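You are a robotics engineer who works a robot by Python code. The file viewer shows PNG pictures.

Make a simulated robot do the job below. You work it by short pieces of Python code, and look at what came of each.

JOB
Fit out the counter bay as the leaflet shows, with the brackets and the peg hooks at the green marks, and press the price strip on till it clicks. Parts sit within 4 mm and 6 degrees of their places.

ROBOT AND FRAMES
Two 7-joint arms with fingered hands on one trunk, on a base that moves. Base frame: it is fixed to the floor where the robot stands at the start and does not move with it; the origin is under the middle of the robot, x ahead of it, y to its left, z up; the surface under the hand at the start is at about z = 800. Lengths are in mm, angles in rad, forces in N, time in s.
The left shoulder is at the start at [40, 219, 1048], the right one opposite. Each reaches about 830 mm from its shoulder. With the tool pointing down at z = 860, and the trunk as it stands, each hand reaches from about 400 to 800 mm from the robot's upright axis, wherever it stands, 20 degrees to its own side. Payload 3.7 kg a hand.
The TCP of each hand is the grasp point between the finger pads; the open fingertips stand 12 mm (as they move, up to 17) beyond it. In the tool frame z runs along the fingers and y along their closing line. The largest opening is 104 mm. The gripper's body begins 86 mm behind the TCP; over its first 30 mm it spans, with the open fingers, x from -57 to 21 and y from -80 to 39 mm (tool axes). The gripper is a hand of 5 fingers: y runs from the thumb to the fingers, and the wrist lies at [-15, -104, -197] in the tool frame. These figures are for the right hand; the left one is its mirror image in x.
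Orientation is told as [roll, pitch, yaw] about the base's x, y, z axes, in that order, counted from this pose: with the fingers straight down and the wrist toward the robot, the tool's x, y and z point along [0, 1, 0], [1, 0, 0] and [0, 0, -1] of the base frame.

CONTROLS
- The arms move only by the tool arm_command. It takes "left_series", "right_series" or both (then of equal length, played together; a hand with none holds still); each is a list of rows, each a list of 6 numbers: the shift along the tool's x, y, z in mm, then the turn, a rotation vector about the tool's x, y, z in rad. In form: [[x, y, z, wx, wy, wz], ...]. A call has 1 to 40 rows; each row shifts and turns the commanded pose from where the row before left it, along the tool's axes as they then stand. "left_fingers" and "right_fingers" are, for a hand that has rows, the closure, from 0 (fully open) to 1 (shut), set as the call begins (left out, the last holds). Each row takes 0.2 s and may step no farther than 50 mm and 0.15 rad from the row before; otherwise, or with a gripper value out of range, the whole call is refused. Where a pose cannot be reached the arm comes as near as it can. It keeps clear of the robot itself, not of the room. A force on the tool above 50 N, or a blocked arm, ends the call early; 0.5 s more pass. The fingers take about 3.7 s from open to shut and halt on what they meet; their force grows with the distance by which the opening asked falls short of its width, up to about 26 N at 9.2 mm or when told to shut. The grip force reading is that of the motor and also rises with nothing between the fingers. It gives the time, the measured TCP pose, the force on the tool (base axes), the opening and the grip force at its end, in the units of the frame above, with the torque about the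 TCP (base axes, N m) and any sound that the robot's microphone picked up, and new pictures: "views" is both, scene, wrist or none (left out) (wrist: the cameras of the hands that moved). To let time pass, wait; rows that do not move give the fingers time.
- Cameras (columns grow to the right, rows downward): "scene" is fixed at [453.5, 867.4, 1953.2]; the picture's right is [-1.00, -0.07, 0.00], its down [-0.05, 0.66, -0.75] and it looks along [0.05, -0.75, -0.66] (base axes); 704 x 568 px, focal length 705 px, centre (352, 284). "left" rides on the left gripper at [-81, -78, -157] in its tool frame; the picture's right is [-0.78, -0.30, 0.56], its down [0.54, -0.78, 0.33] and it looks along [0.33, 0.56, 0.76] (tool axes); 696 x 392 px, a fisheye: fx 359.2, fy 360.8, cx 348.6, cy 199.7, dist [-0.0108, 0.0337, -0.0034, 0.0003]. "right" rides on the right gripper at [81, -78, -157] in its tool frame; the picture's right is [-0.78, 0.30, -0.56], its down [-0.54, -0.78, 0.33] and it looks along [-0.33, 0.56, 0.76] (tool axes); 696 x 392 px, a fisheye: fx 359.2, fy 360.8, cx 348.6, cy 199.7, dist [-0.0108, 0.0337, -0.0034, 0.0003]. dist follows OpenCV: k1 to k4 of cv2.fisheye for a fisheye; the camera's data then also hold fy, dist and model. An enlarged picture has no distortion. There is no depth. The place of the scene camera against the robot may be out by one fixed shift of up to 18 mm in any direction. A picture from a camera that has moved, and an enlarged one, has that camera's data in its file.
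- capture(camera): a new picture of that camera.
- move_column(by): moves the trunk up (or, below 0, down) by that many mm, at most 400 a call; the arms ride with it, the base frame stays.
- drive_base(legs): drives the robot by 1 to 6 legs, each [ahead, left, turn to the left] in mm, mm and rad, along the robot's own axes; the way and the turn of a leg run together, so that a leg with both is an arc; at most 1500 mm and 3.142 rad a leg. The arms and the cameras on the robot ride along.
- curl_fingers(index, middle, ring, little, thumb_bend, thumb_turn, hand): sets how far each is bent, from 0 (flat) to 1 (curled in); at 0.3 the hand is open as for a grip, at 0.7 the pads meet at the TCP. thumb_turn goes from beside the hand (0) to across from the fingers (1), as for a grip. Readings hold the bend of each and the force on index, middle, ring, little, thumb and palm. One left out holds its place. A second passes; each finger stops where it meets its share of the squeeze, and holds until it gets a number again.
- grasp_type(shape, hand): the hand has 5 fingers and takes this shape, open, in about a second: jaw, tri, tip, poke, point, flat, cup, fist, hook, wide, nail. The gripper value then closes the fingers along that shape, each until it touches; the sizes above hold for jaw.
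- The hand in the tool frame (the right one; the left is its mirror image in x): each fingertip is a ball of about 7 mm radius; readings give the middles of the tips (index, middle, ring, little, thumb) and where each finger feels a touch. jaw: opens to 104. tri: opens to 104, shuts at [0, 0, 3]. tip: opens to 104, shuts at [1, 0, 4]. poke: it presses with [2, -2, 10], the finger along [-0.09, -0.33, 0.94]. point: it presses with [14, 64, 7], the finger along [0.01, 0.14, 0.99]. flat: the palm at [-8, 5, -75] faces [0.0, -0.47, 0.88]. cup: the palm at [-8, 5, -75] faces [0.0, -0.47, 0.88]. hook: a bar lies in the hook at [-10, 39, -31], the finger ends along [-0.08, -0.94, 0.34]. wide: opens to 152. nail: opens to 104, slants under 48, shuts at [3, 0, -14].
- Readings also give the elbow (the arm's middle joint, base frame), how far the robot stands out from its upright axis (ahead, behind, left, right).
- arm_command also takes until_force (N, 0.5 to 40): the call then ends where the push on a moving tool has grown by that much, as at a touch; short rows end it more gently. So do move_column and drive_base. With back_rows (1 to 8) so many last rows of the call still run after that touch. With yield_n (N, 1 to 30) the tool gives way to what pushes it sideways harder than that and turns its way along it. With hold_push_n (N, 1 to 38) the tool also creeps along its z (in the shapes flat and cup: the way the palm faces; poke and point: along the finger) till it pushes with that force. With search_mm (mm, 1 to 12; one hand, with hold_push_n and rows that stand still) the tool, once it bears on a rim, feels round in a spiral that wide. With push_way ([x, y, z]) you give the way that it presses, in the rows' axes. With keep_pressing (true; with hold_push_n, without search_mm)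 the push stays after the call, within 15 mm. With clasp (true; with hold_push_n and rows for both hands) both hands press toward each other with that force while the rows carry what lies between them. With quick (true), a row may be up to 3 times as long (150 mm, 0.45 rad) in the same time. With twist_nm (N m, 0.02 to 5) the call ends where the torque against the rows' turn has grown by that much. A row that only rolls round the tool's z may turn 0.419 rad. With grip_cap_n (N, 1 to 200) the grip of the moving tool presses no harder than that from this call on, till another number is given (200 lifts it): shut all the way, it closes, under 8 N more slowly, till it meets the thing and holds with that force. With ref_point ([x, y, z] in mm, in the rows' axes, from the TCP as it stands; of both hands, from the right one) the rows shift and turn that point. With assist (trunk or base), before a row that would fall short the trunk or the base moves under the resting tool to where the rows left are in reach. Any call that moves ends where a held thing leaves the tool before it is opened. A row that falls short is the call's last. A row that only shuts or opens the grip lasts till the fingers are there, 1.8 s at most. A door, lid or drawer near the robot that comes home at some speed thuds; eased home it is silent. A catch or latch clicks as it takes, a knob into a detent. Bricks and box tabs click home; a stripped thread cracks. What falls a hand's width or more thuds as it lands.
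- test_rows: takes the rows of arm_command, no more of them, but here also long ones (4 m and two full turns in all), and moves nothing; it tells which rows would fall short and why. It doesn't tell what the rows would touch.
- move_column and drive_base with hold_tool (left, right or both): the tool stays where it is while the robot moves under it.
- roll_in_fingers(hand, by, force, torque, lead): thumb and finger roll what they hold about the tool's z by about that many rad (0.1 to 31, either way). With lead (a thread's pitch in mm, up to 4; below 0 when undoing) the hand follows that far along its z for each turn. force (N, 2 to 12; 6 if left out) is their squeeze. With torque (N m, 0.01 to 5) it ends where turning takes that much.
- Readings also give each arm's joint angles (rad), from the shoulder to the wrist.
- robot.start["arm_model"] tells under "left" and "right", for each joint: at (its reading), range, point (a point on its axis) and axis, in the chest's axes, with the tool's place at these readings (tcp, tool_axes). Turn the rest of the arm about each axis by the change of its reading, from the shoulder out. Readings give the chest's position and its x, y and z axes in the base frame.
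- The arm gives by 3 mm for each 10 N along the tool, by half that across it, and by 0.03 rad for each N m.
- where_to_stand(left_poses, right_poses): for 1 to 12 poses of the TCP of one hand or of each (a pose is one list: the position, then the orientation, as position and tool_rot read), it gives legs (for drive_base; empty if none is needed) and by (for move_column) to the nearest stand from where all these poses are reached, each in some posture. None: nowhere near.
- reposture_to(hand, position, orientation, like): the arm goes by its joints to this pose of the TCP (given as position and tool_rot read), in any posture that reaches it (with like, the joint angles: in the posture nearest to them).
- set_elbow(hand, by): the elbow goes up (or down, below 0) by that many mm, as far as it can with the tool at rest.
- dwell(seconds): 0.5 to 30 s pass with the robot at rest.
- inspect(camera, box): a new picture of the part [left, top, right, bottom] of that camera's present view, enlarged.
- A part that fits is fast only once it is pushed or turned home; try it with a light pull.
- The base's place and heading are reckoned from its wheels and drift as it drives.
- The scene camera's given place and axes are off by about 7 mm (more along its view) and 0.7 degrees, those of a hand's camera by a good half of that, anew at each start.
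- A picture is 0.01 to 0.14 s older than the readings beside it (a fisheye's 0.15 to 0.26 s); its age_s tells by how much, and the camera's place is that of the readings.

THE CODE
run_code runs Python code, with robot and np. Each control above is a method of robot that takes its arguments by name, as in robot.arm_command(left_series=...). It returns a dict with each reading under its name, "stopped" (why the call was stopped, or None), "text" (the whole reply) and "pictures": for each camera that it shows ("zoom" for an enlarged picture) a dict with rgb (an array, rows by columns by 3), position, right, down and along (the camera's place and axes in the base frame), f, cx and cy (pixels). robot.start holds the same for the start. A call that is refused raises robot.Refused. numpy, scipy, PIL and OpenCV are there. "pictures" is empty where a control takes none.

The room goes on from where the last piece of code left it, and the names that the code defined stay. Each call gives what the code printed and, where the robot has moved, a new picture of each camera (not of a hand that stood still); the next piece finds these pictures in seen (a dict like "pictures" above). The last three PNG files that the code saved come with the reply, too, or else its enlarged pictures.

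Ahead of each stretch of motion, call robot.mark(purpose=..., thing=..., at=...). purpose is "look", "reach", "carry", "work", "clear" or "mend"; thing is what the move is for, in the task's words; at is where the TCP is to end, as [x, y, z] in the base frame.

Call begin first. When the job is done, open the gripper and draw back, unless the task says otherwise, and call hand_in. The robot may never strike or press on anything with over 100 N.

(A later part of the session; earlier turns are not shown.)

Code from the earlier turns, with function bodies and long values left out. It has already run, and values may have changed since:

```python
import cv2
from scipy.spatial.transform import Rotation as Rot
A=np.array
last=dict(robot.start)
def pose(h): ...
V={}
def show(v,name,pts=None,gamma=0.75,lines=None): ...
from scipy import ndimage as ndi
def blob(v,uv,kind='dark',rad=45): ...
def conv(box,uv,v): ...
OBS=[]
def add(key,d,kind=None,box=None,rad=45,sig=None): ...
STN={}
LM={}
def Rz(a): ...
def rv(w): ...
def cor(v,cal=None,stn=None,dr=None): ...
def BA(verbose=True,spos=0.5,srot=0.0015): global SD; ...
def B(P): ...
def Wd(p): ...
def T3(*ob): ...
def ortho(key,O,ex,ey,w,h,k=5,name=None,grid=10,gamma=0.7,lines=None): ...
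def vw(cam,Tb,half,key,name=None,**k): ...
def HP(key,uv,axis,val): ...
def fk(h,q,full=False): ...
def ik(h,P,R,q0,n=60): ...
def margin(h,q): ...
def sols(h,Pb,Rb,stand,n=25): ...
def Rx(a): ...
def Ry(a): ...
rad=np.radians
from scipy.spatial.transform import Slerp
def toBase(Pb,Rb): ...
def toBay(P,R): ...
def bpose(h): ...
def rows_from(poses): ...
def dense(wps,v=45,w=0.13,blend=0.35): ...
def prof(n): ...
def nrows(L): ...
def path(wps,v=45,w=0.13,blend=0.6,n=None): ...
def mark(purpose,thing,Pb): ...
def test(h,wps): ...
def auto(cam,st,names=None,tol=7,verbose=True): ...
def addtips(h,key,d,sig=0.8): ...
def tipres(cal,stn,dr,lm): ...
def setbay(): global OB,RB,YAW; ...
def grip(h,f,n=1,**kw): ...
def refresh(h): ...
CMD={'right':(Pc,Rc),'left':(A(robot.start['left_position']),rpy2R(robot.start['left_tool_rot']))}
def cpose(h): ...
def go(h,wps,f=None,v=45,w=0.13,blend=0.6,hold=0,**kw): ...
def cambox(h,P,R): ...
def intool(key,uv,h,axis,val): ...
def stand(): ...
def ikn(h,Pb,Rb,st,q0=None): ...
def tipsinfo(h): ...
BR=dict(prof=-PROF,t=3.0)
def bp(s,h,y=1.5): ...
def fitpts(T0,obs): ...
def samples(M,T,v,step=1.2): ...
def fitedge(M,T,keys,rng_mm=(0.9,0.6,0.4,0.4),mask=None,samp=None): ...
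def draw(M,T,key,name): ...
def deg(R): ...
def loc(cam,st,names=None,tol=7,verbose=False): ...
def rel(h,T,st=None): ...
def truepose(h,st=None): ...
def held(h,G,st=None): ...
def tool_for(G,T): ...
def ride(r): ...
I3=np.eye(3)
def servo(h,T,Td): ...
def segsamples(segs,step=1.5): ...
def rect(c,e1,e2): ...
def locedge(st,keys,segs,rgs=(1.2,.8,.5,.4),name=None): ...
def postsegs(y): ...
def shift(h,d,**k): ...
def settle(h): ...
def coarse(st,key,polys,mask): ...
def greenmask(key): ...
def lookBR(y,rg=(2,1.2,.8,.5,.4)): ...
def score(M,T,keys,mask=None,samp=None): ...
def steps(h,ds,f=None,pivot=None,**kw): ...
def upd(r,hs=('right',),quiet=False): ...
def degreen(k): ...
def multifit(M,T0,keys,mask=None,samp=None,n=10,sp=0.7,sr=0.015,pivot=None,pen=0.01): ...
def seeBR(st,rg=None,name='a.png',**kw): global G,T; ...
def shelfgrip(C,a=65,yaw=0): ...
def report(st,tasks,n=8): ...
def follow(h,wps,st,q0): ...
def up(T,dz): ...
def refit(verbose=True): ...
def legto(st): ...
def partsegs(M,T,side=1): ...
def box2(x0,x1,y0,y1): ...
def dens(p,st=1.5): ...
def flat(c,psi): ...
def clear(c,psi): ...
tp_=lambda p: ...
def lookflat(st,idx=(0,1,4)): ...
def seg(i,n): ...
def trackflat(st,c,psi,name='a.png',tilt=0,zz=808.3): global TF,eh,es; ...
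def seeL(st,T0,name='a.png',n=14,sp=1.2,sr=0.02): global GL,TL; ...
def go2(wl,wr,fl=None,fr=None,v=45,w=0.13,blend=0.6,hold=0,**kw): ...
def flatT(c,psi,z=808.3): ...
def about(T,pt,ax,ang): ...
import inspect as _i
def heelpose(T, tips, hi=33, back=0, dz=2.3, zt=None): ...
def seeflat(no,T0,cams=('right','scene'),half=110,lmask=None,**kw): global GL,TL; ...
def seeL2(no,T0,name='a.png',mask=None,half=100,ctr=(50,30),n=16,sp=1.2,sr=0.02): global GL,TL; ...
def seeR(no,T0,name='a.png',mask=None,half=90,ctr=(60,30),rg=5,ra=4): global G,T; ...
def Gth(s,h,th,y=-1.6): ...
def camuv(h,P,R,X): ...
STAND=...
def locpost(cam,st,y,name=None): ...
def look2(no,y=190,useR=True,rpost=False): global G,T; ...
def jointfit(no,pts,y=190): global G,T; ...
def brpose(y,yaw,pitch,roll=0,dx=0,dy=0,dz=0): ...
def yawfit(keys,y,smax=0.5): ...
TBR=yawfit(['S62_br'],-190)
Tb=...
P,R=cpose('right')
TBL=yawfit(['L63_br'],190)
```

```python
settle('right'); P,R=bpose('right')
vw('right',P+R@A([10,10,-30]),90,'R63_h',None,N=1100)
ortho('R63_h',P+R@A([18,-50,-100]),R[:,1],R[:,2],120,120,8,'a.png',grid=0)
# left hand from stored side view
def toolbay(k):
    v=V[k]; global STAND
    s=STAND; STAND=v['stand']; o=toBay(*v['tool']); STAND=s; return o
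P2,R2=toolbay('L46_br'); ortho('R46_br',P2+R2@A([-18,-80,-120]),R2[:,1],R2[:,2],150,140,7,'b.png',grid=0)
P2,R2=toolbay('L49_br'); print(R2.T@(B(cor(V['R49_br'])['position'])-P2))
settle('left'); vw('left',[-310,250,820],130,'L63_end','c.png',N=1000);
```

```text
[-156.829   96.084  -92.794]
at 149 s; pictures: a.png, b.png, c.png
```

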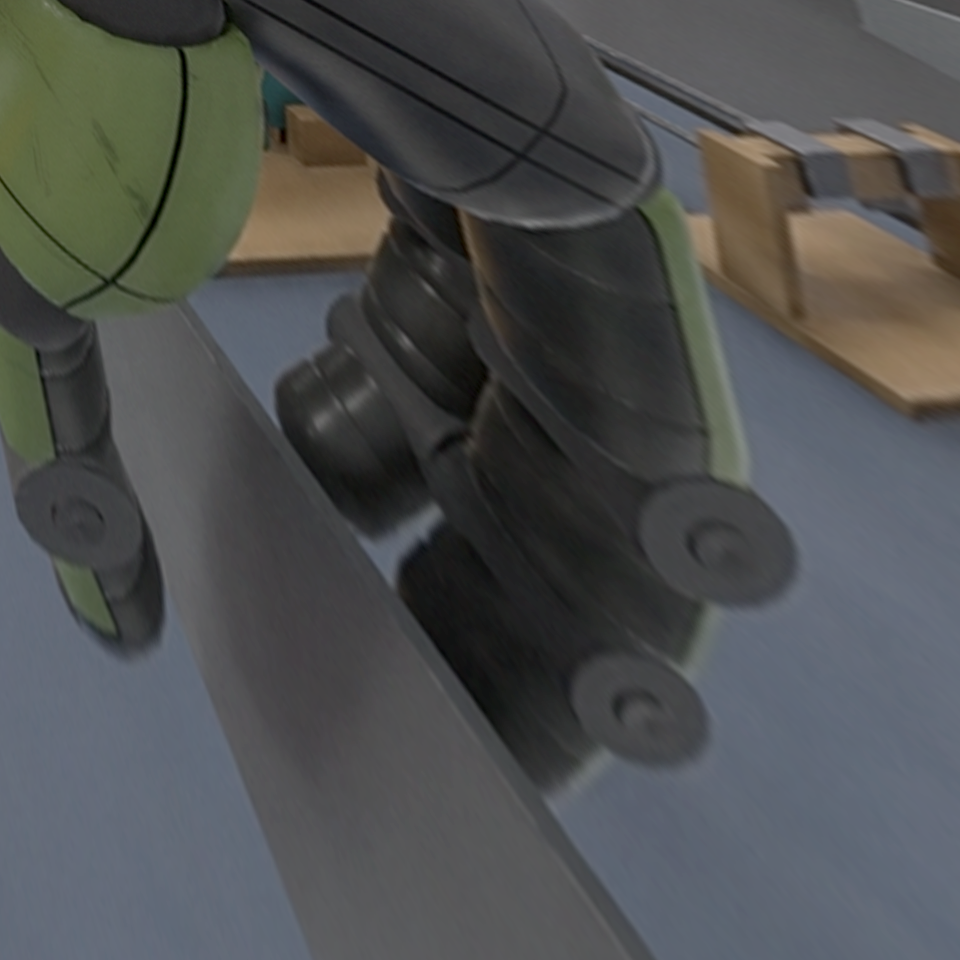

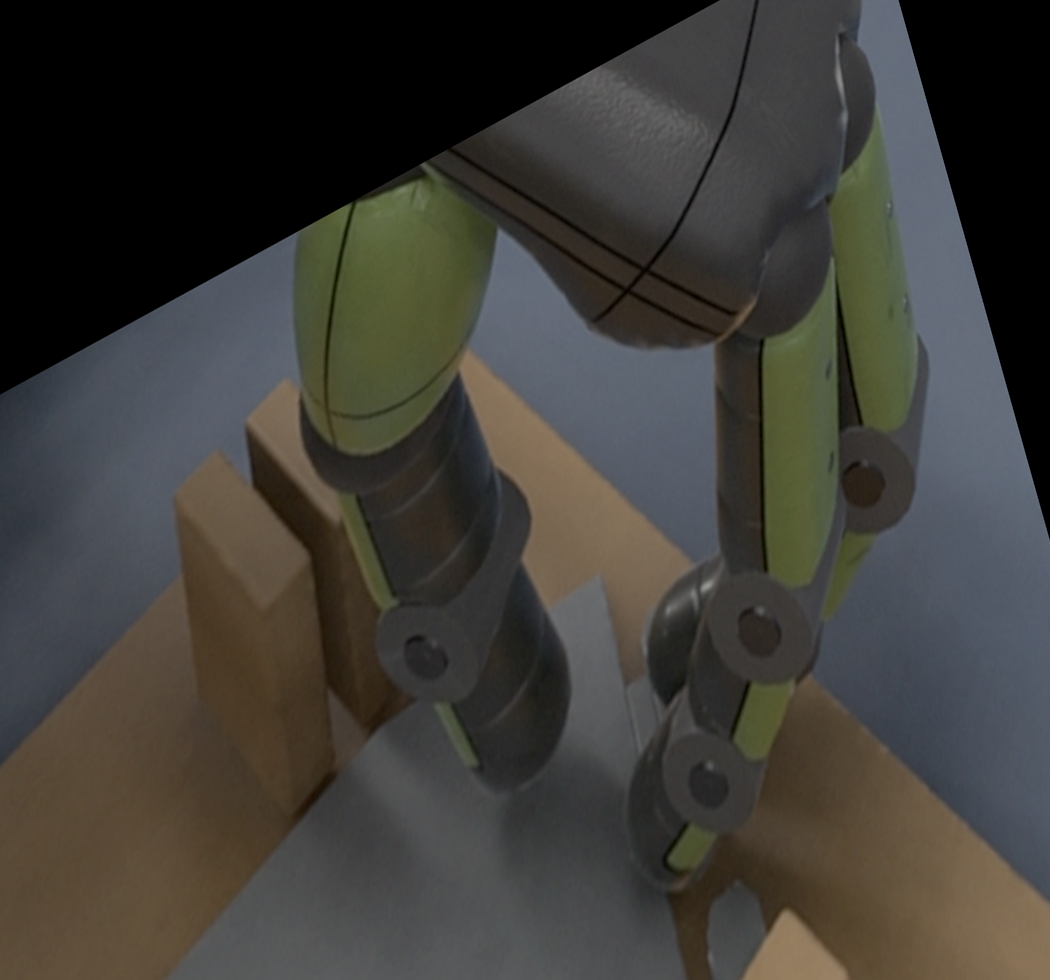

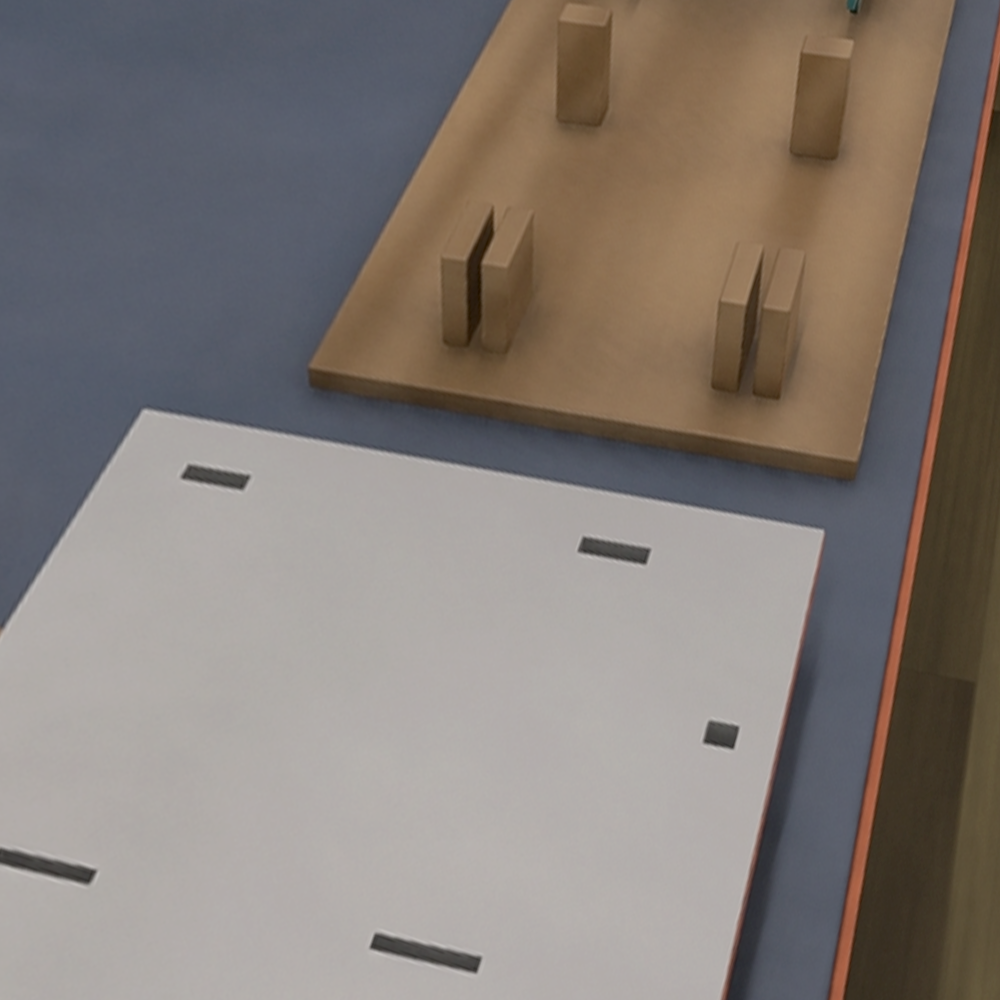

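```python
print('leaflet top',HP('S51_wall',(325,246),'y',354))
print({n:B(LM[n]).round(1).tolist() for n in LM if n[0] in 'hdp'})
def sgrip(C,a=67,inset=12.3,dz=0,Rs=I3):
    C=A(C,float); out={}
    for h,sg in(('right',-1),('left',1)):
        z=A([0,-sg*np.sin(rad(a)),-np.cos(rad(a))]); y=A([0,sg*np.cos(rad(a)),-np.sin(rad(a))]); R=np.stack([np.cross(y,z),y,z],1)
        out[h]=(C+Rs@(A([0,sg*(210-inset),dz])-R@A([0,-1.3,3.5])),Rs@R)
    return out
SC=A([-309.9,480,837.3]); sA=sgrip(SC,57,-1,48); sB=sgrip(SC,57,0,3); sC=sgrip(SC)
P,R=cpose('right'); Rm=Slerp([0,1],Rot.from_matrix([R,sA['right'][1]]))(0.4).as_matrix()
wr=[(P+[-10,0,58],R),(A([-235,215,1010.]),Rm),up(sA['right'],40),sA['right']]
wl=[up(sA['left'],70),sA['left']]
test('right',wr+[sB['right'],sC['right']]); test('left',wl+[sB['left'],sC['left']])
st=stand(); qq={}
for h,w in(('right',wr),('left',wl)):
    o=follow(h,w+[sC[h]],st,last[h+'_joint angles']); qq[h]=o[-1][2]; print(h,[(round(x[0],3),round(x[1],2)) for x in o],qq[h].round(2))
for S3 in [(-637,0,0,1170),(-637,-80,0,1170),(-610,0,0,1170),(-637,0,0,1230),(-610,0,0,1230),(-610,-80,0,1230)]:
    for h in qq:
        o=follow(h,[sgrip([S3[0]+327,S3[1]+77,1010])[h],sgrip([-90,0,1005])[h],sgrip([-90,0,986])[h]],S3,qq[h]); print(S3,h,[(round(float(x[0]),3),round(float(x[1]),2)) for x in o],o[-1][2].round(2))
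```

```text
leaflet top [  98.468  354.    1060.782]
{'d1B': [-259.5, 549.7, 842.7], 'd1F': [-339.4, 549.7, 842.7], 'd2B': [-259.5, 479.7, 842.7], 'd2F': [-339.4, 479.8, 842.7], 'd3B': [-259.5, 409.8, 842.6], 'd3F': [-339.4, 409.8, 842.7], 'hLB': [-249.8, 669.4, 842.7], 'hLF': [-349.6, 669.6, 842.7], 'hRB': [-249.8, 289.9, 842.8], 'hRF': [-349.7, 289.9, 842.7], 'pL': [-384.2, 619.7, 842.7], 'pR': [-384.3, 339.8, 842.7]}
every row is in reach
right fingertips at the last pose, as now bent (base frame): [[480.0, -145.0, 816.0], [464.0, -140.0, 816.0], [434.0, -178.0, 868.0], [421.0, -179.0, 872.0], [477.0, -125.0, 860.0]]
every row is in reach
left fingertips at the last pose, as now bent (base frame): [[602.0, 246.0, 827.0], [585.0, 252.0, 826.0], [584.0, 302.0, 868.0], [574.0, 310.0, 871.0], [591.0, 240.0, 850.0]]
right [(np.float64(0.0), np.float64(0.14)), (np.float64(0.0), np.float64(0.37)), (np.float64(0.0), np.float64(0.19)), (np.float64(0.0), np.float64(0.23)), (np.float64(0.0), np.float64(0.35))] [ 1.06  1.16 -1.6   2.16  1.43 -0.84  2.48]
left [(np.float64(0.0), np.float64(0.37)), (np.float64(0.0), np.float64(0.42)), (np.float64(0.0), np.float64(0.56))] [ 0.71  1.48 -1.23  1.95  1.87 -0.93  1.79]
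(-637, 0, 0, 1170) right [(0.0, 0.17), (0.0, 0.52), (0.0, 0.55)] [ 1.37  0.86 -1.27  1.32  1.88 -1.45  2.  ]
(-637, 0, 0, 1170) left [(0.0, 0.4), (0.0, 0.44), (0.0, 0.48)] [ 1.28  0.83 -1.11  1.32  1.79 -1.52  2.03]
(-637, -80, 0, 1170) right [(0.0, 0.17), (0.0, 0.6), (0.0, 0.63)] [ 1.38  0.74 -1.3   1.39  1.84 -1.37  2.18]
(-637, -80, 0, 1170) left [(0.0, 0.4), (0.0, 0.35), (0.0, 0.4)] [ 1.28  0.91 -1.09  1.17  1.82 -1.61  1.82]
(-610, 0, 0, 1170) right [(0.0, 0.17), (0.0, 0.55), (0.0, 0.58)] [ 1.35  0.94 -1.27  1.46  1.89 -1.42  2.05]
(-610, 0, 0, 1170) left [(0.0, 0.4), (0.0, 0.45), (0.0, 0.5)] [ 1.23  0.91 -1.08  1.47  1.79 -1.51  2.09]
(-637, 0, 0, 1230) right [(0.0, 0.19), (0.0, 0.6), (0.0, 0.63)] [ 1.23  0.84 -1.24  1.29  1.82 -1.38  1.93]
(-637, 0, 0, 1230) left [(0.0, 0.41), (0.0, 0.52), (0.0, 0.56)] [ 1.14  0.81 -1.08  1.29  1.73 -1.45  1.96]
(-610, 0, 0, 1230) right [(0.0, 0.19), (0.0, 0.64), (0.0, 0.67)] [ 1.21  0.92 -1.24  1.43  1.83 -1.34  1.99]
(-610, 0, 0, 1230) left [(0.0, 0.41), (0.0, 0.55), (0.0, 0.59)] [ 1.1   0.89 -1.06  1.44  1.73 -1.42  2.02]
(-610, -80, 0, 1230) right [(0.0, 0.19), (0.0, 0.71), (0.0, 0.73)] [ 1.23  0.8  -1.28  1.51  1.75 -1.27  2.19]
(-610, -80, 0, 1230) left [(0.0, 0.41), (0.0, 0.47), (0.0, 0.51)] [ 1.09  0.97 -1.03  1.29  1.79 -1.5   1.81]
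at 149 s; pictures: scene
```

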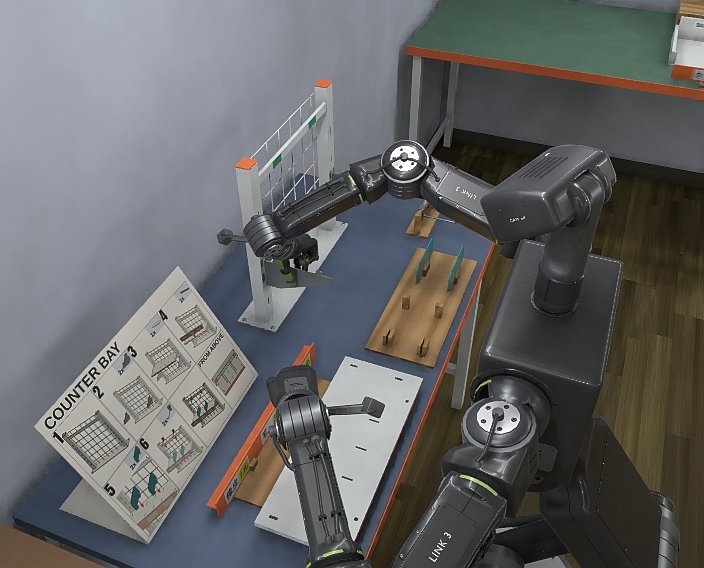

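```python
e=HP('R53_br',(412,415),'z',800.7); print('table end',e,'neighbour top',HP('R53_br',(400,350),'y',e[1]+20),HP('R53_br',(400,350),'y',e[1]+150))
SC=A([-309.6,479.8,836.9]); sA=sgrip(SC,57,-2,48)
if e[1]>800:
    P,R=cpose('right'); wr=[(P+[-10,0,58],R),(A([-235,215,1015.]),Rm),up(sA['right'],40),sA['right']]; wl=[up(sA['left'],70),sA['left']]
    mark('reach','shelf',sgrip(SC)['right'][0])
    go2(wl,wr,0.69,None)
    for h in('left','right'): settle(h); tipsinfo(h)
    loc('left','L64',tol=9,verbose=True); loc('right','R64',tol=9,verbose=True)
```

```text
table end [-419.399  809.437  800.7  ] neighbour top [-427.16   829.437  843.995] [-438.958  959.437  816.096]
t 155.3 stopped:  
  left P [-312.8  694.6  887.9] F [-0.6  0.3  0.7] T [-0.03  0.01  0.05] w 31.9 g 0.1 ff [0.1, 0.0, 0.0, 0.1, 0.0, 0.1]
  right P [-306.9  260.5  885.5] F [ 0.3 -0.4 -0.1] T [ 0.01 -0.01  0.  ] w 33.4 g 0.0 ff [0.0, 0.1, 0.0, 0.0, 0.1, 0.1]
   left rows 24 rest [-314.1  694.1  889.2] err [-4.5 -1.4  3.4] [ 3. -4.  1.]
   right rows 24 rest [-307.6  259.8  884.2] err [ 2.  -4.4 -1.6] [-4.  1.  3.]
  tips [[-8.4, 22.6, 3.8], [8.4, 23.0, 4.1], [24.3, -7.0, -55.9], [36.2, -7.9, -62.5], [0.2, -24.2, 3.4]] bend [0.58, 0.58, 0.95, 0.96, 0.57, 1.0]
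  tips [[9.3, 23.4, 3.9], [-8.1, 22.7, 4.5], [-24.2, -7.4, -55.1], [-35.8, -7.9, -61.8], [0.1, -24.1, 3.6]] bend [0.58, 0.58, 0.95, 0.96, 0.57, 1.0]
hLB [-7.17 -4.94  0.  ] 93; 
loc L64 ['hLB'] tcp offset [ 6.93  4.08 -1.19] rot [ 2.  -1.   0.2] res 0.27
d2B [-5.71 -3.81  0.  ] 84; d3B [-5.64 -3.82  0.  ] 84; d3F [-5.53 -4.04  0.  ] 84; hRB [-5.63 -3.94  0.  ] 93; 
loc R64 ['d2B', 'd3B', 'd3F', 'hRB'] tcp offset [5.59 3.82 0.08] rot [-0.   0.1 -0.5] res 0.5
at 155 s; pictures: scene, right, left, 1159_zoom.png, 1161_zoom.png, 1163_zoom.png
```

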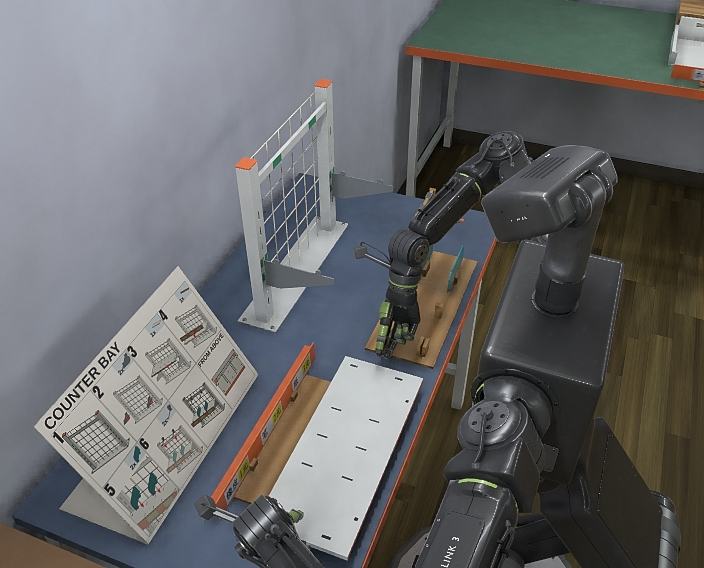

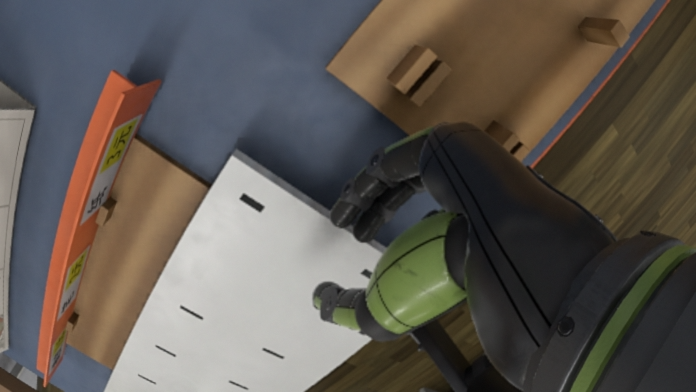

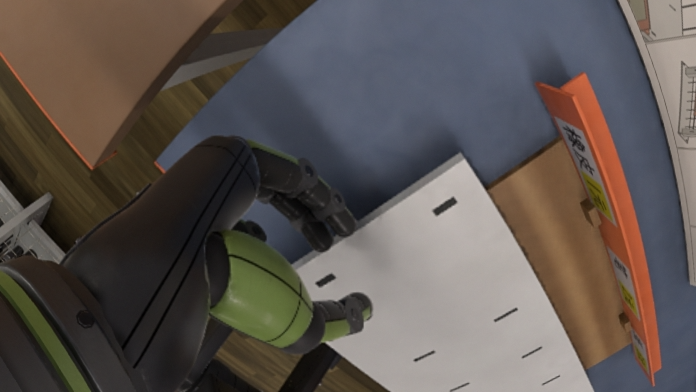

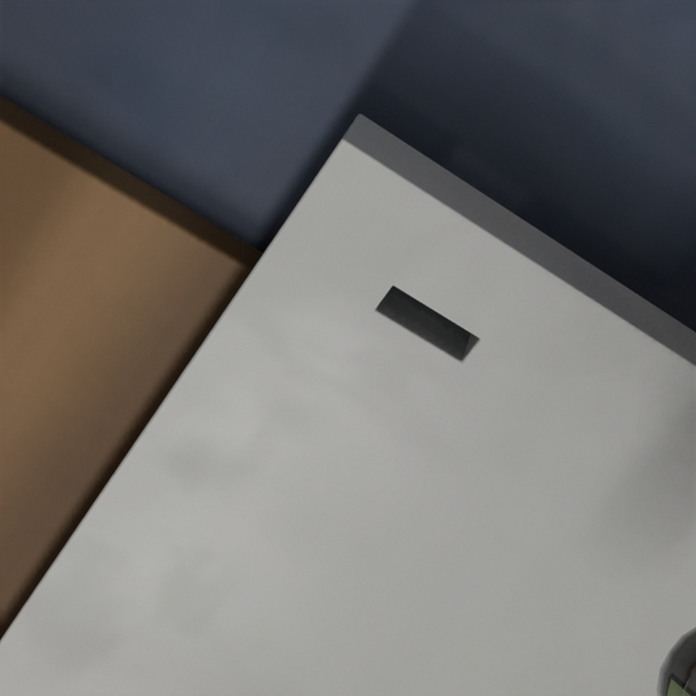

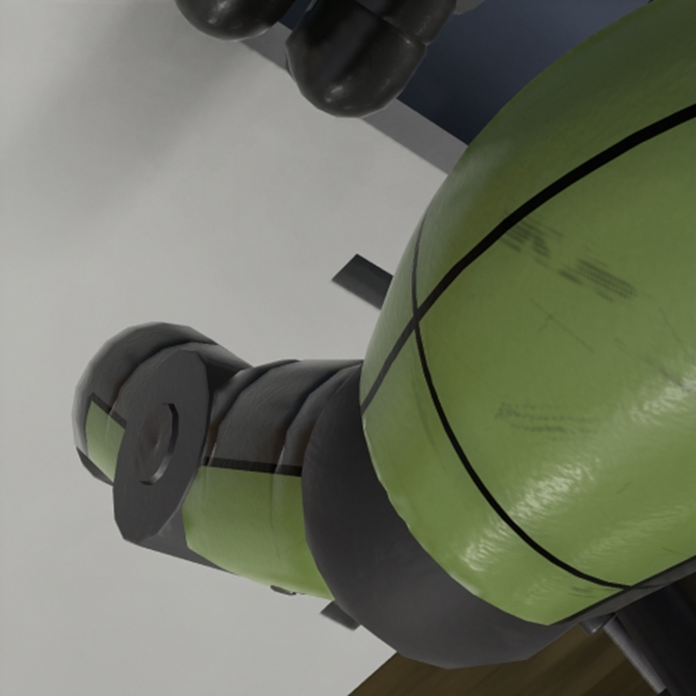

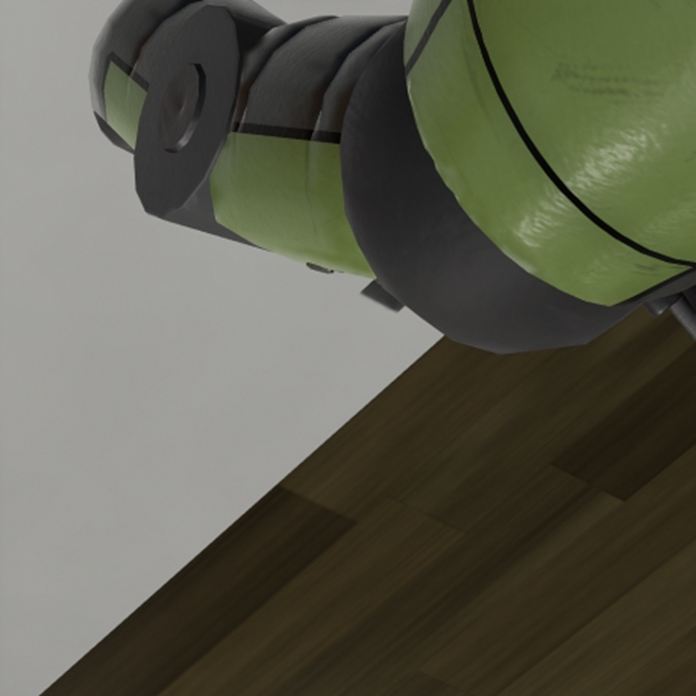

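```python
OBS[:]=[o for o in OBS if not o[1].startswith('L53')]
refit()
HOLES={'hLB':(59.8,190,15.8,6),'hLF':(-40.1,190,15.8,6),'hRB':(59.8,-190,15.8,6),'hRF':(-40.1,-190,15.8,6),'pL':(-74.7,140,6.8,6.8),'pR':(-74.7,-140,6.8,6.8)}
for i,y in((1,70),(2,0),(3,-70)): HOLES['d%dB'%i]=(50.1,y,21.4,4); HOLES['d%dF'%i]=(-29.8,y,21.4,4)
def shelfsegs(Ts,names=None,edges=True):
    s=[]
    for n in names or HOLES: x,y,a,b=HOLES[n]; s+=rect([x,y,6],[a,0,0],[0,b,0])
    if edges: s+=rect([0,0,6],[173.5,0,0],[0,420,0])
    return [(Ts[0]+Ts[1]@A(a),Ts[0]+Ts[1]@A(b)) for a,b in s]
TS=(A([-309.6,479.8,836.7]),I3)
for h,st,sg in(('left','L64',1),('right','R64',-1)):
    loc(h,st,tol=6,verbose=True)
    vw(h,TS[0]+[20,sg*160,6],130,st+'_sh',None,N=1200); show(cor(V[st+'_sh']),'ab'[sg<0]+'.png',lines=[Wd(A(s_)) for s_ in shelfsegs(TS)])
    print(h,truepose(h,st)[0]-sA[h][0],deg(truepose(h,st)[1]@sA[h][1].T))
```

```text
[ 676.36  -496.626    0.958] -0.3072756153284497
scene [-3.591 -7.571 -0.19 ] [-2.184 -7.564  2.197] [2.22  1.048 1.767]
left [-3.322 -3.102  0.97 ] [-1.583 -2.261  4.131] [0.543 0.591 0.698]
right [-2.678 -5.661 -1.552] [-4.051  8.868  1.883] [0.37  0.382 0.462]
{'R62': ([3.9, 2.6, -1.2], [1.1, 0.4, 2.6]), 'L63': ([1.5, 1.1, -0.1], [1.4, -0.4, 6.1]), 'L64': ([0.3, 0.1, -0.2], [0.3, -0.4, 0.1]), 'R64': ([-0.3, -0.1, 0.1], [-0.1, 0.8, 0.8])} {0: array([0., 0., 0.]), 1: array([-1.097,  0.543,  0.003]), 2: array([0.31 , 0.377, 0.   ])}
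d1B [-0.29 -0.93  0.  ] 84; d1F [-0.81 -0.75  0.  ] 83; d2B [-0.35 -1.14  0.  ] 83; d3B [-0.58 -1.8   0.  ] 84; hLB [0.02 0.05 0.  ] 92; hLF [-0.7  0.   0. ] 95; 
loc L64 ['d1B', 'd1F', 'd2B', 'd3B', 'hLB', 'hLF'] tcp offset [ 0.15 -0.41 -1.37] rot [ 0.8 -0.9  1.5] res 0.74
left [2.545 2.564 1.904] [ 0.2  -0.26  0.07]
d2B [ 0.12 -0.05  0.  ] 84; d3B [-0.02  0.06  0.  ] 84; d3F [-0.  0.  0.] 84; hRB [-0.05 -0.06  0.  ] 92; 
loc R64 ['d2B', 'd3B', 'd3F', 'hRB'] tcp offset [-0.41 -0.27 -0.03] rot [-0.1  0.5  1.3] res 0.38
right [ 7.735 -0.286 -1.769] [-0.22  0.11  0.15]
at 155 s; pictures: a.png, b.png
```

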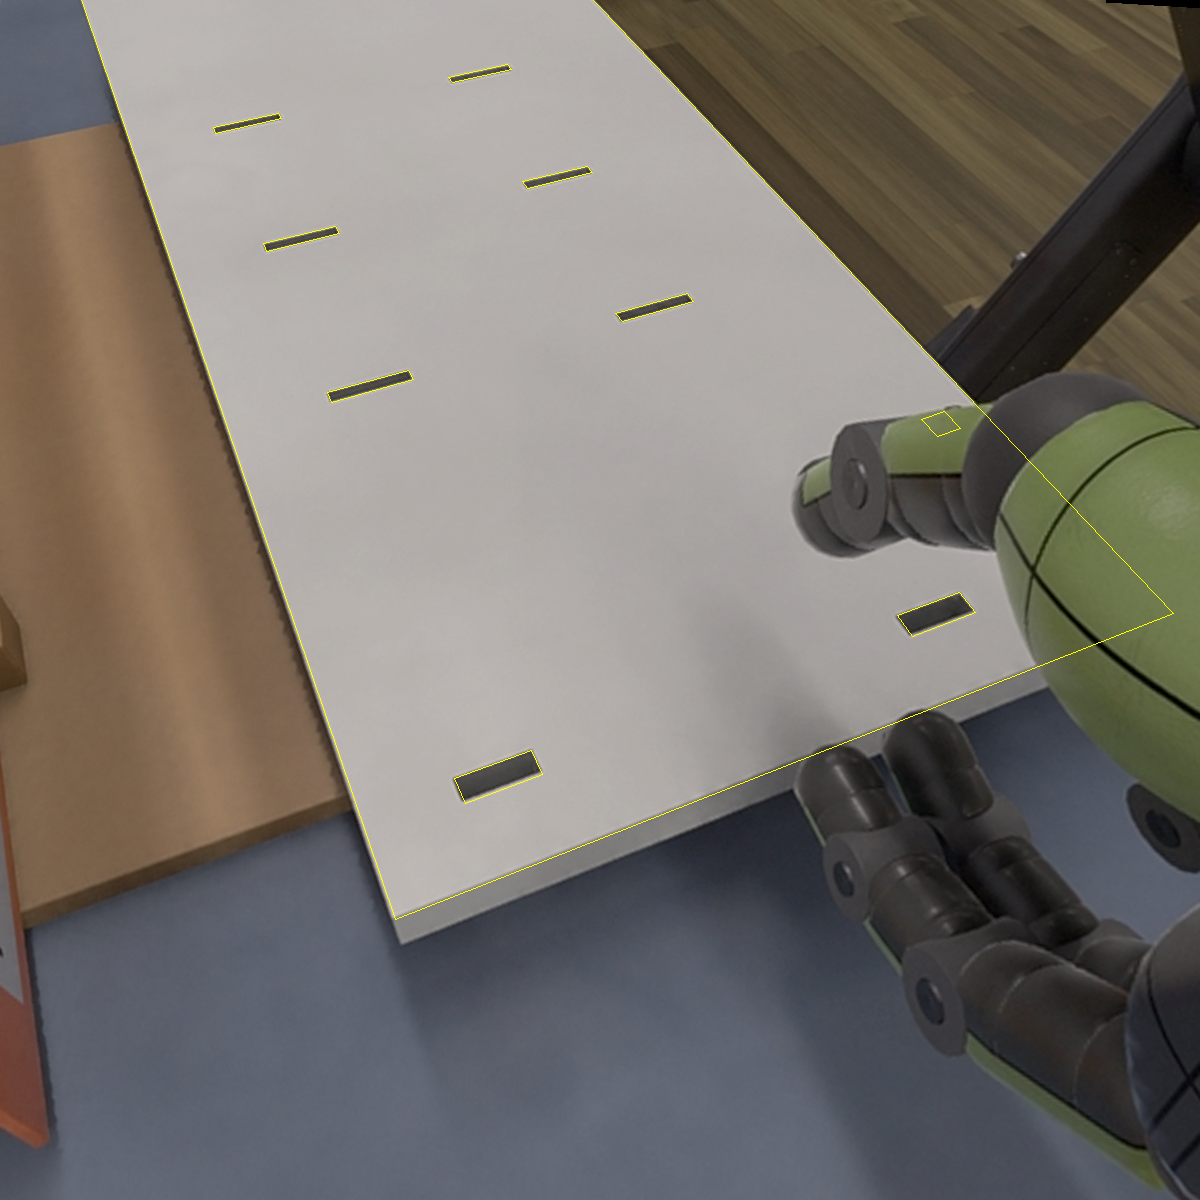

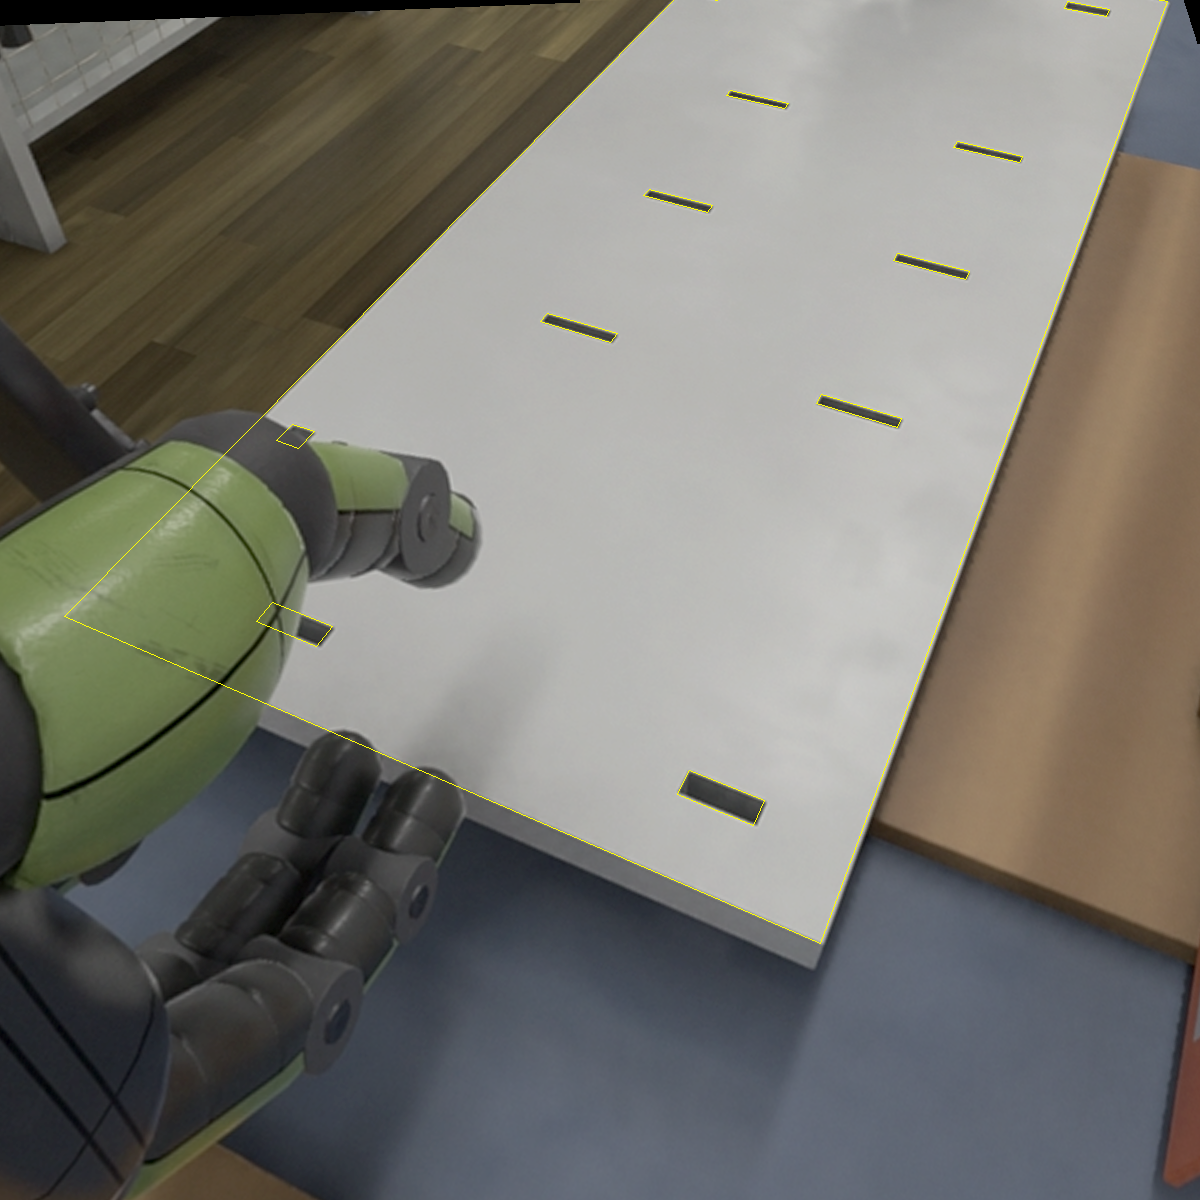

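```python
print(HP('L64_sh',(402,943),'y',689.6),HP('R64_sh',(813,968),'y',269.8))
SC=TS[0]; sB=sgrip(SC,57,-1,5); sB0=sgrip(SC,57,-1.5,25); sC=sgrip(SC,67,12.3,0.5)
W={h:[servo(h,truepose(h,st),s[h]) for s in(sB0,sB,sC)] for h,st in(('left','L64'),('right','R64'))}
go2(W['left'],W['right'],v=12,w=0.09,blend=0.35,until_force=5)
def seeshelf(no,Ts,names=None,prev=None):
    """fit the shelf in each hand's own view -> shelf pose in each tool frame"""
    out={}
    for h,c,sg in(('left','L',1),('right','R',-1)):
        settle(h); st=c+str(no)+'s'; k=st+'_sh'; T0=Ts[h] if isinstance(Ts,dict) else Ts
        vw(h,T0[0]+T0[1]@[20,sg*150,6],125,k,None,N=1200); sgm=shelfsegs(T0,names)
        g=V[k]['rgb'].mean(2); bg=ndi.median_filter(g[::6,::6],15); bg=cv2.resize(bg,g.shape[::-1]); m=(g<0.6*bg)&(bg>110)
        STN[st]=np.zeros(6); coarse(st,k,[A([s[0] for s in sgm[i:i+4]]) for i in range(0,len(sgm)-4,4)],m)
        locedge2(st,[k],sgm,(2.5,1.5,1,.6,.4),name='ab'[sg<0]+'.png'); out[h]=rel(h,T0,st)
        Pt,Rt=truepose(h,st); print(h,'tips in shelf',[(T0[1].T@(Pt+Rt@A(last[h+'_fingertips'][i])-T0[0])).round(1) for i in(0,1,4)])
    return out
exec(_i.getsource(locedge).replace('def locedge','def locedge2').replace('x[:3]/1.0*.15,x[3:]/0.0025*.15','x[:3]/6.0*.15,x[3:]/0.03*.15'))
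GS=seeshelf(65,TS)
```

```text
[-222.589  689.6    832.347] [-222.745  269.8    831.924]
t 158.7 stopped: stopped in row 8 (left hand): the force on the tool changed by as much as was asked; the commanded pose now li {'left_touch': [None, [7.6, 56.6, -30.5], None, None, None], 'right_touch': [None, [-7.8, 56.8, -30.2], None, None, None]}
  left P [-307.9  682.5  839.2] F [-0.2 -1.2  1.6] T [ 0.07 -0.03 -0.03] w 32.3 g 0.1 ff [0.0, 1.8, 0.0, 0.0, 0.0, 0.1]
  right P [-307.9  279.2  839.9] F [-0.7  0.4  0.9] T [-0.02  0.04  0.  ] w 33.3 g 0.1 ff [0.0, 0.7, 0.0, 0.1, 0.1, 0.0]
   left rows 8 rest [-309.1  681.4  839.4] err [-3.8 -1.2  4.4] [11.  0.  2.]
   right rows 8 rest [-309.4  279.8  839.4] err [ 1.7 -2.9 -0.4] [-5. -4.  3.]
locedge L65s [419] [-0.94  0.25 -0.31] [-0.8 -0.7  2.8] med 0.095
left tips in shelf [array([  8.3, 207. , -19.9]), array([ -7.8, 206.8, -20.7]), array([ -0.1, 188.8,  23.3])]
locedge R65s [415] [ 0.13  0.16 -0.77] [ 1.7 -0.5  0.5] med 0.106
right tips in shelf [array([   9.7, -205.3,  -20.9]), array([  -7.7, -204.4,  -20.6]), array([   0.3, -187. ,   22.9])]
at 159 s; pictures: scene, right, left, a.png, b.png
```

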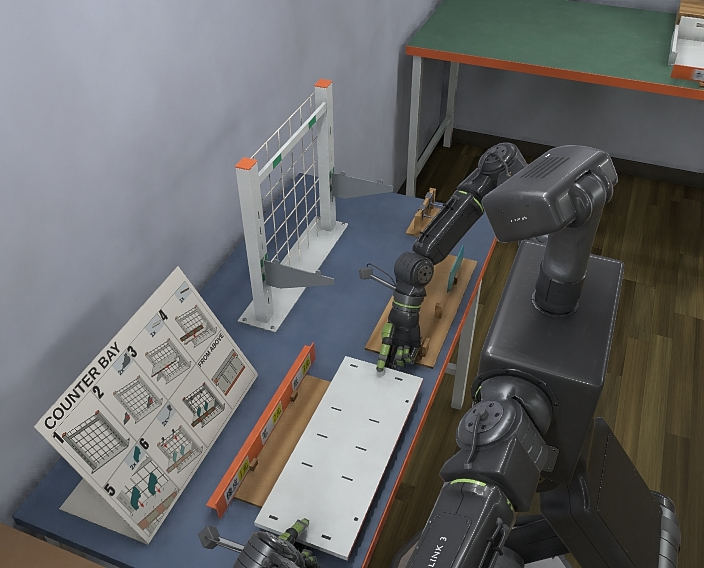

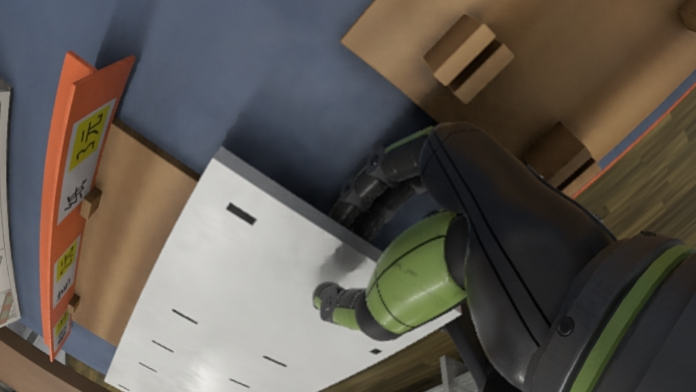

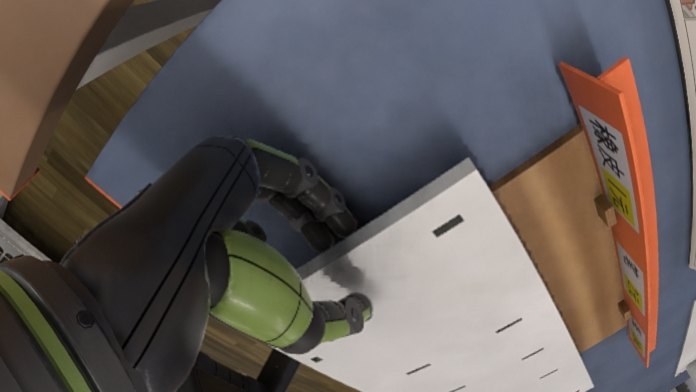

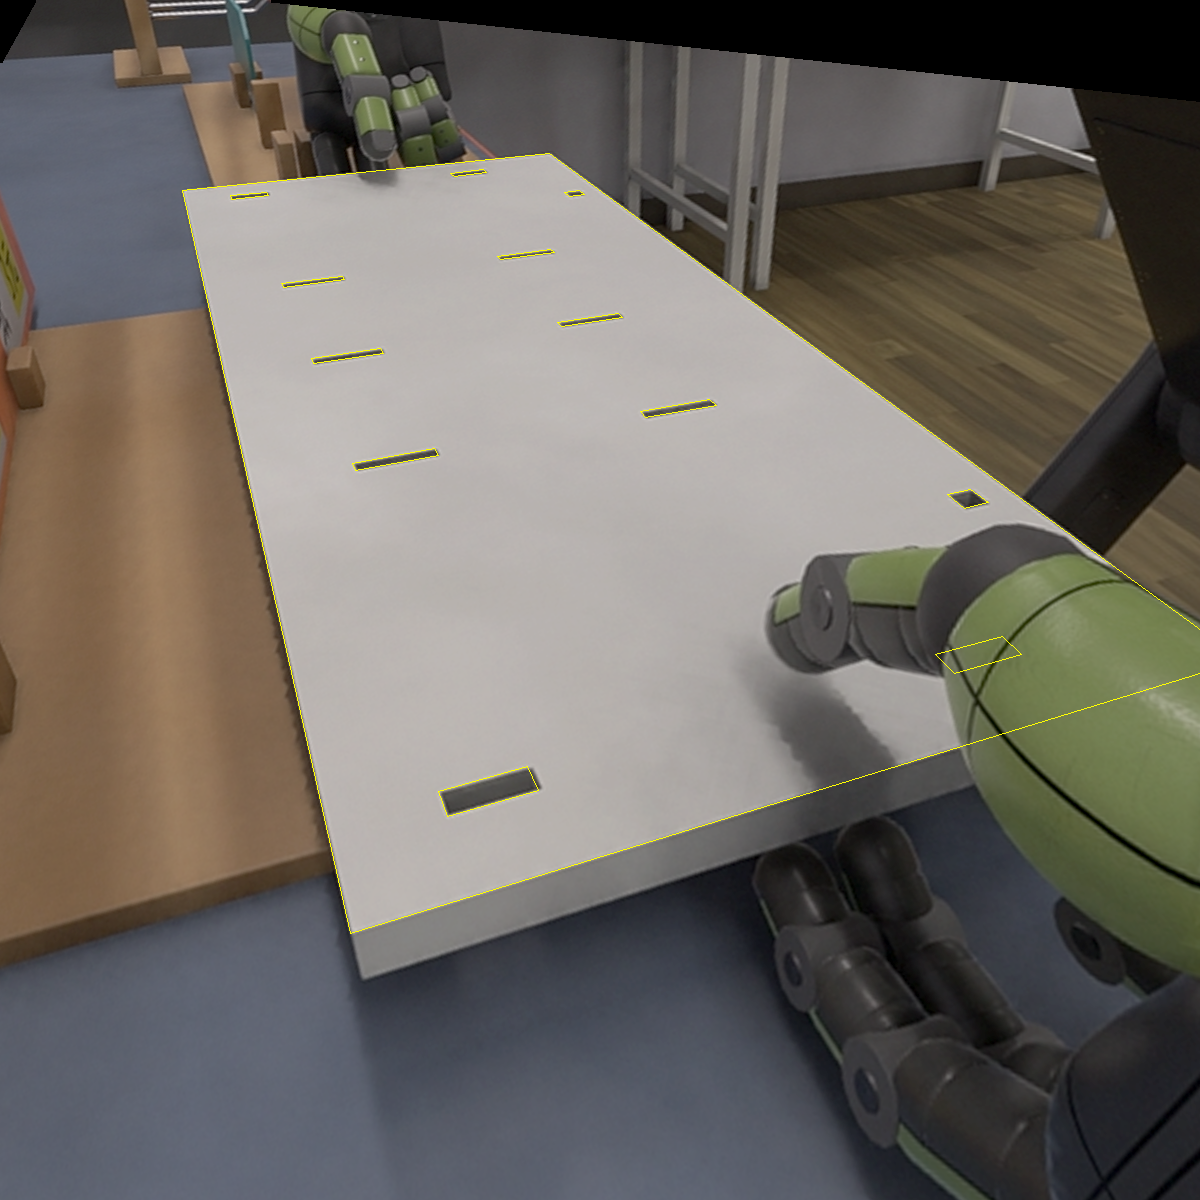

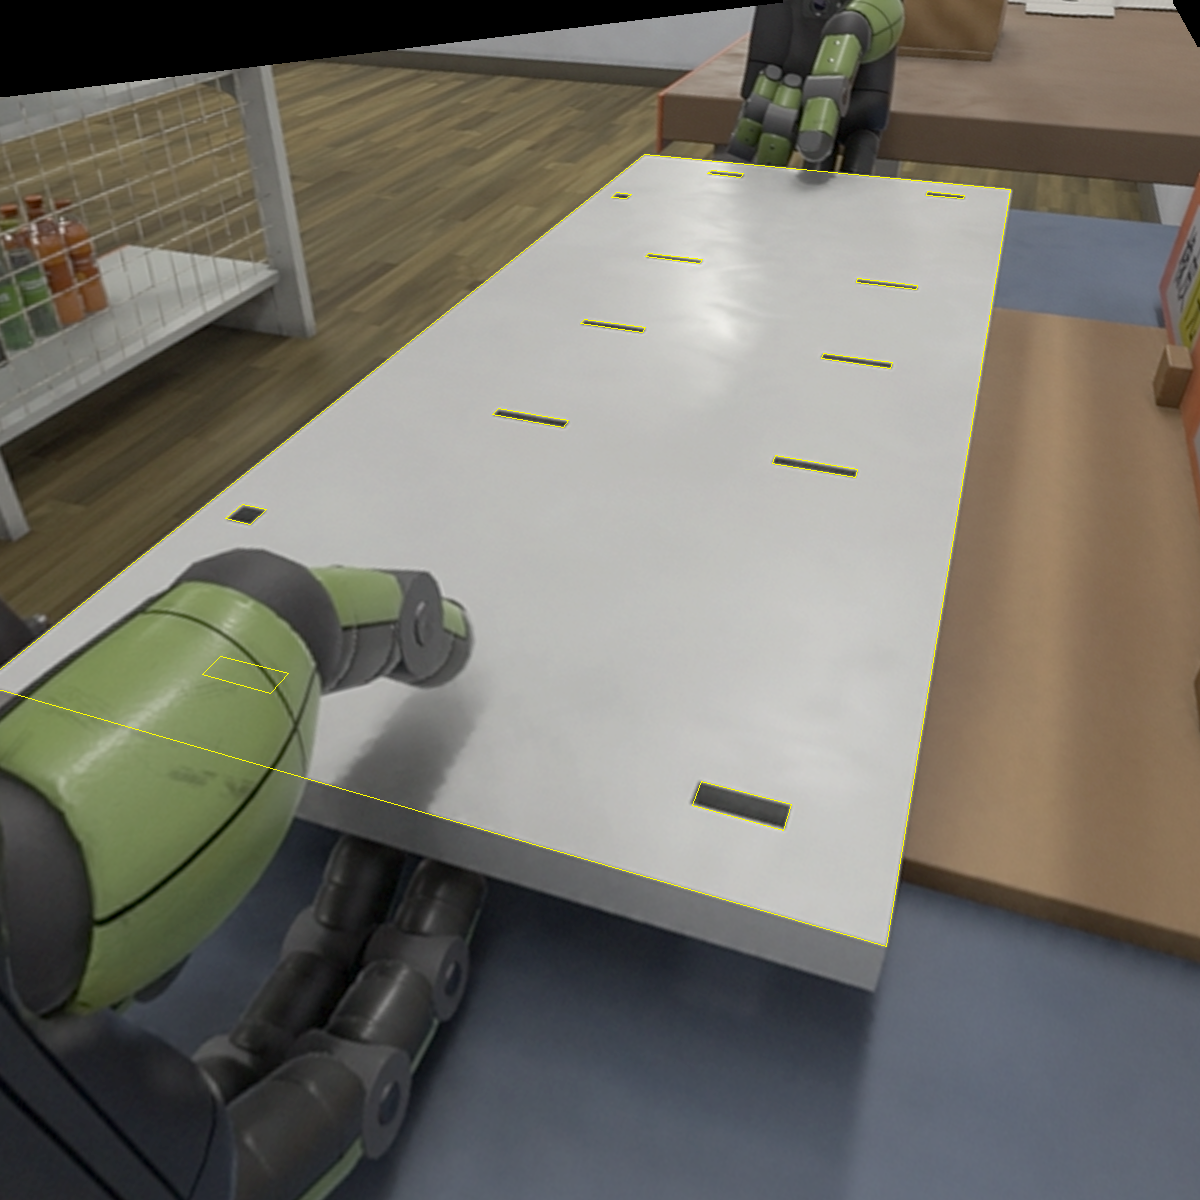

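```python
def steps2(dl,dr,fl=None,fr=None,pivot=None,**kw):
    a={}; ps={}
    for h,ds,f in(('left',dl,fl),('right',dr,fr)):
        P,R=cpose(h); ps[h]=[(P,R)]; pv=None if pivot is None else A(pivot,float)
        for d in ds:
            d=A(d,float)
            if len(d)>3:
                Q=rv(rad(d[3:])); R=Q@R
                if pv is not None: P=pv+Q@(P-pv)
            P=P+d[:3]
            if pv is not None: pv=pv+d[:3]
            ps[h].append((P,R))
        a[h+'_series']=rows_from(ps[h])
        if f is not None: a[h+'_fingers']=f
    r=upd(robot.arm_command(**a,**kw),('left','right'))
    for h in ps:
        refresh(h); CMD[h]=toBase(*ps[h][-1]) if not r['stopped'] and 'hold_push_n' not in kw else pose(h)
    return r
steps2([[0,0,0.3],[0,0,0]],[[0,-1.2,0.3],[0,0,0]],1.0,1.0,grip_cap_n=24)
r=upd(robot.arm_command(left_series=[[0.]*6],right_series=[[0.]*6],left_fingers=1.0,right_fingers=1.0),('left','right'))
GS=seeshelf(66,TS)
```

```text
t 159.6 stopped:  {'left_touch': [[-9.0, 7.1, 2.2], [8.1, 6.6, 2.0], None, None, None], 'right_touch': [None, [-7.3, 7.7, 2.4], None, None, None]}
  left P [-308.6  681.7  839. ] F [ 0.2  1.2 -2. ] T [ 0.   -0.01  0.03] w 12.9 g 0.1 ff [0.5, 1.2, 0.0, 0.0, 0.0, 0.1]
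  right P [-307.6  277.5  840.1] F [-0.4 -0.4 -1.1] T [ 0.    0.   -0.01] w 17.8 g 0.1 ff [0.2, 1.1, 0.0, 0.1, 0.0, 0.0]
t 160.3 stopped:  {'left_touch': [[-7.4, 7.0, 2.0], [10.7, 7.4, 3.1], None, None, [1.7, -6.6, 4.2]], 'right_touch': [[9.1, 8.5, 1.5], [-8.8, 9.8, 1.3], None, None, [0.3, -6.0, 4.8]]}
  left P [-309.   682.7  838.9] F [0.3 0.2 0.2] T [-0.12 -0.06  0.03] w 8.2 g 23.5 ff [12.3, 11.9, 0.1, 0.0, 22.3, 0.0]
  right P [-307.5  277.9  840.2] F [ 0.1  0.1 -0.6] T [ 0.04  0.02 -0.02] w 10.8 g 24.4 ff [6.8, 5.7, 0.0, 0.0, 11.1, 0.1]
locedge L66s [408] [-1.93 -0.08 -0.5 ] [ 1.  -1.   1.4] med 0.096
left tips in shelf [array([  8.1, 202.2, -10.1]), array([-11.4, 202.1, -10.5]), array([ -1.1, 195.6,  11.1])]
locedge R66s [407] [ 0.05 -1.54  0.  ] [ 0.5 -0.2  0.4] med 0.104
right tips in shelf [array([   9.4, -202.8,  -11.6]), array([  -8. , -202.1,  -10.7]), array([   1.8, -195.5,   11.3])]
at 160 s; pictures: scene, right, left, a.png, b.png
```

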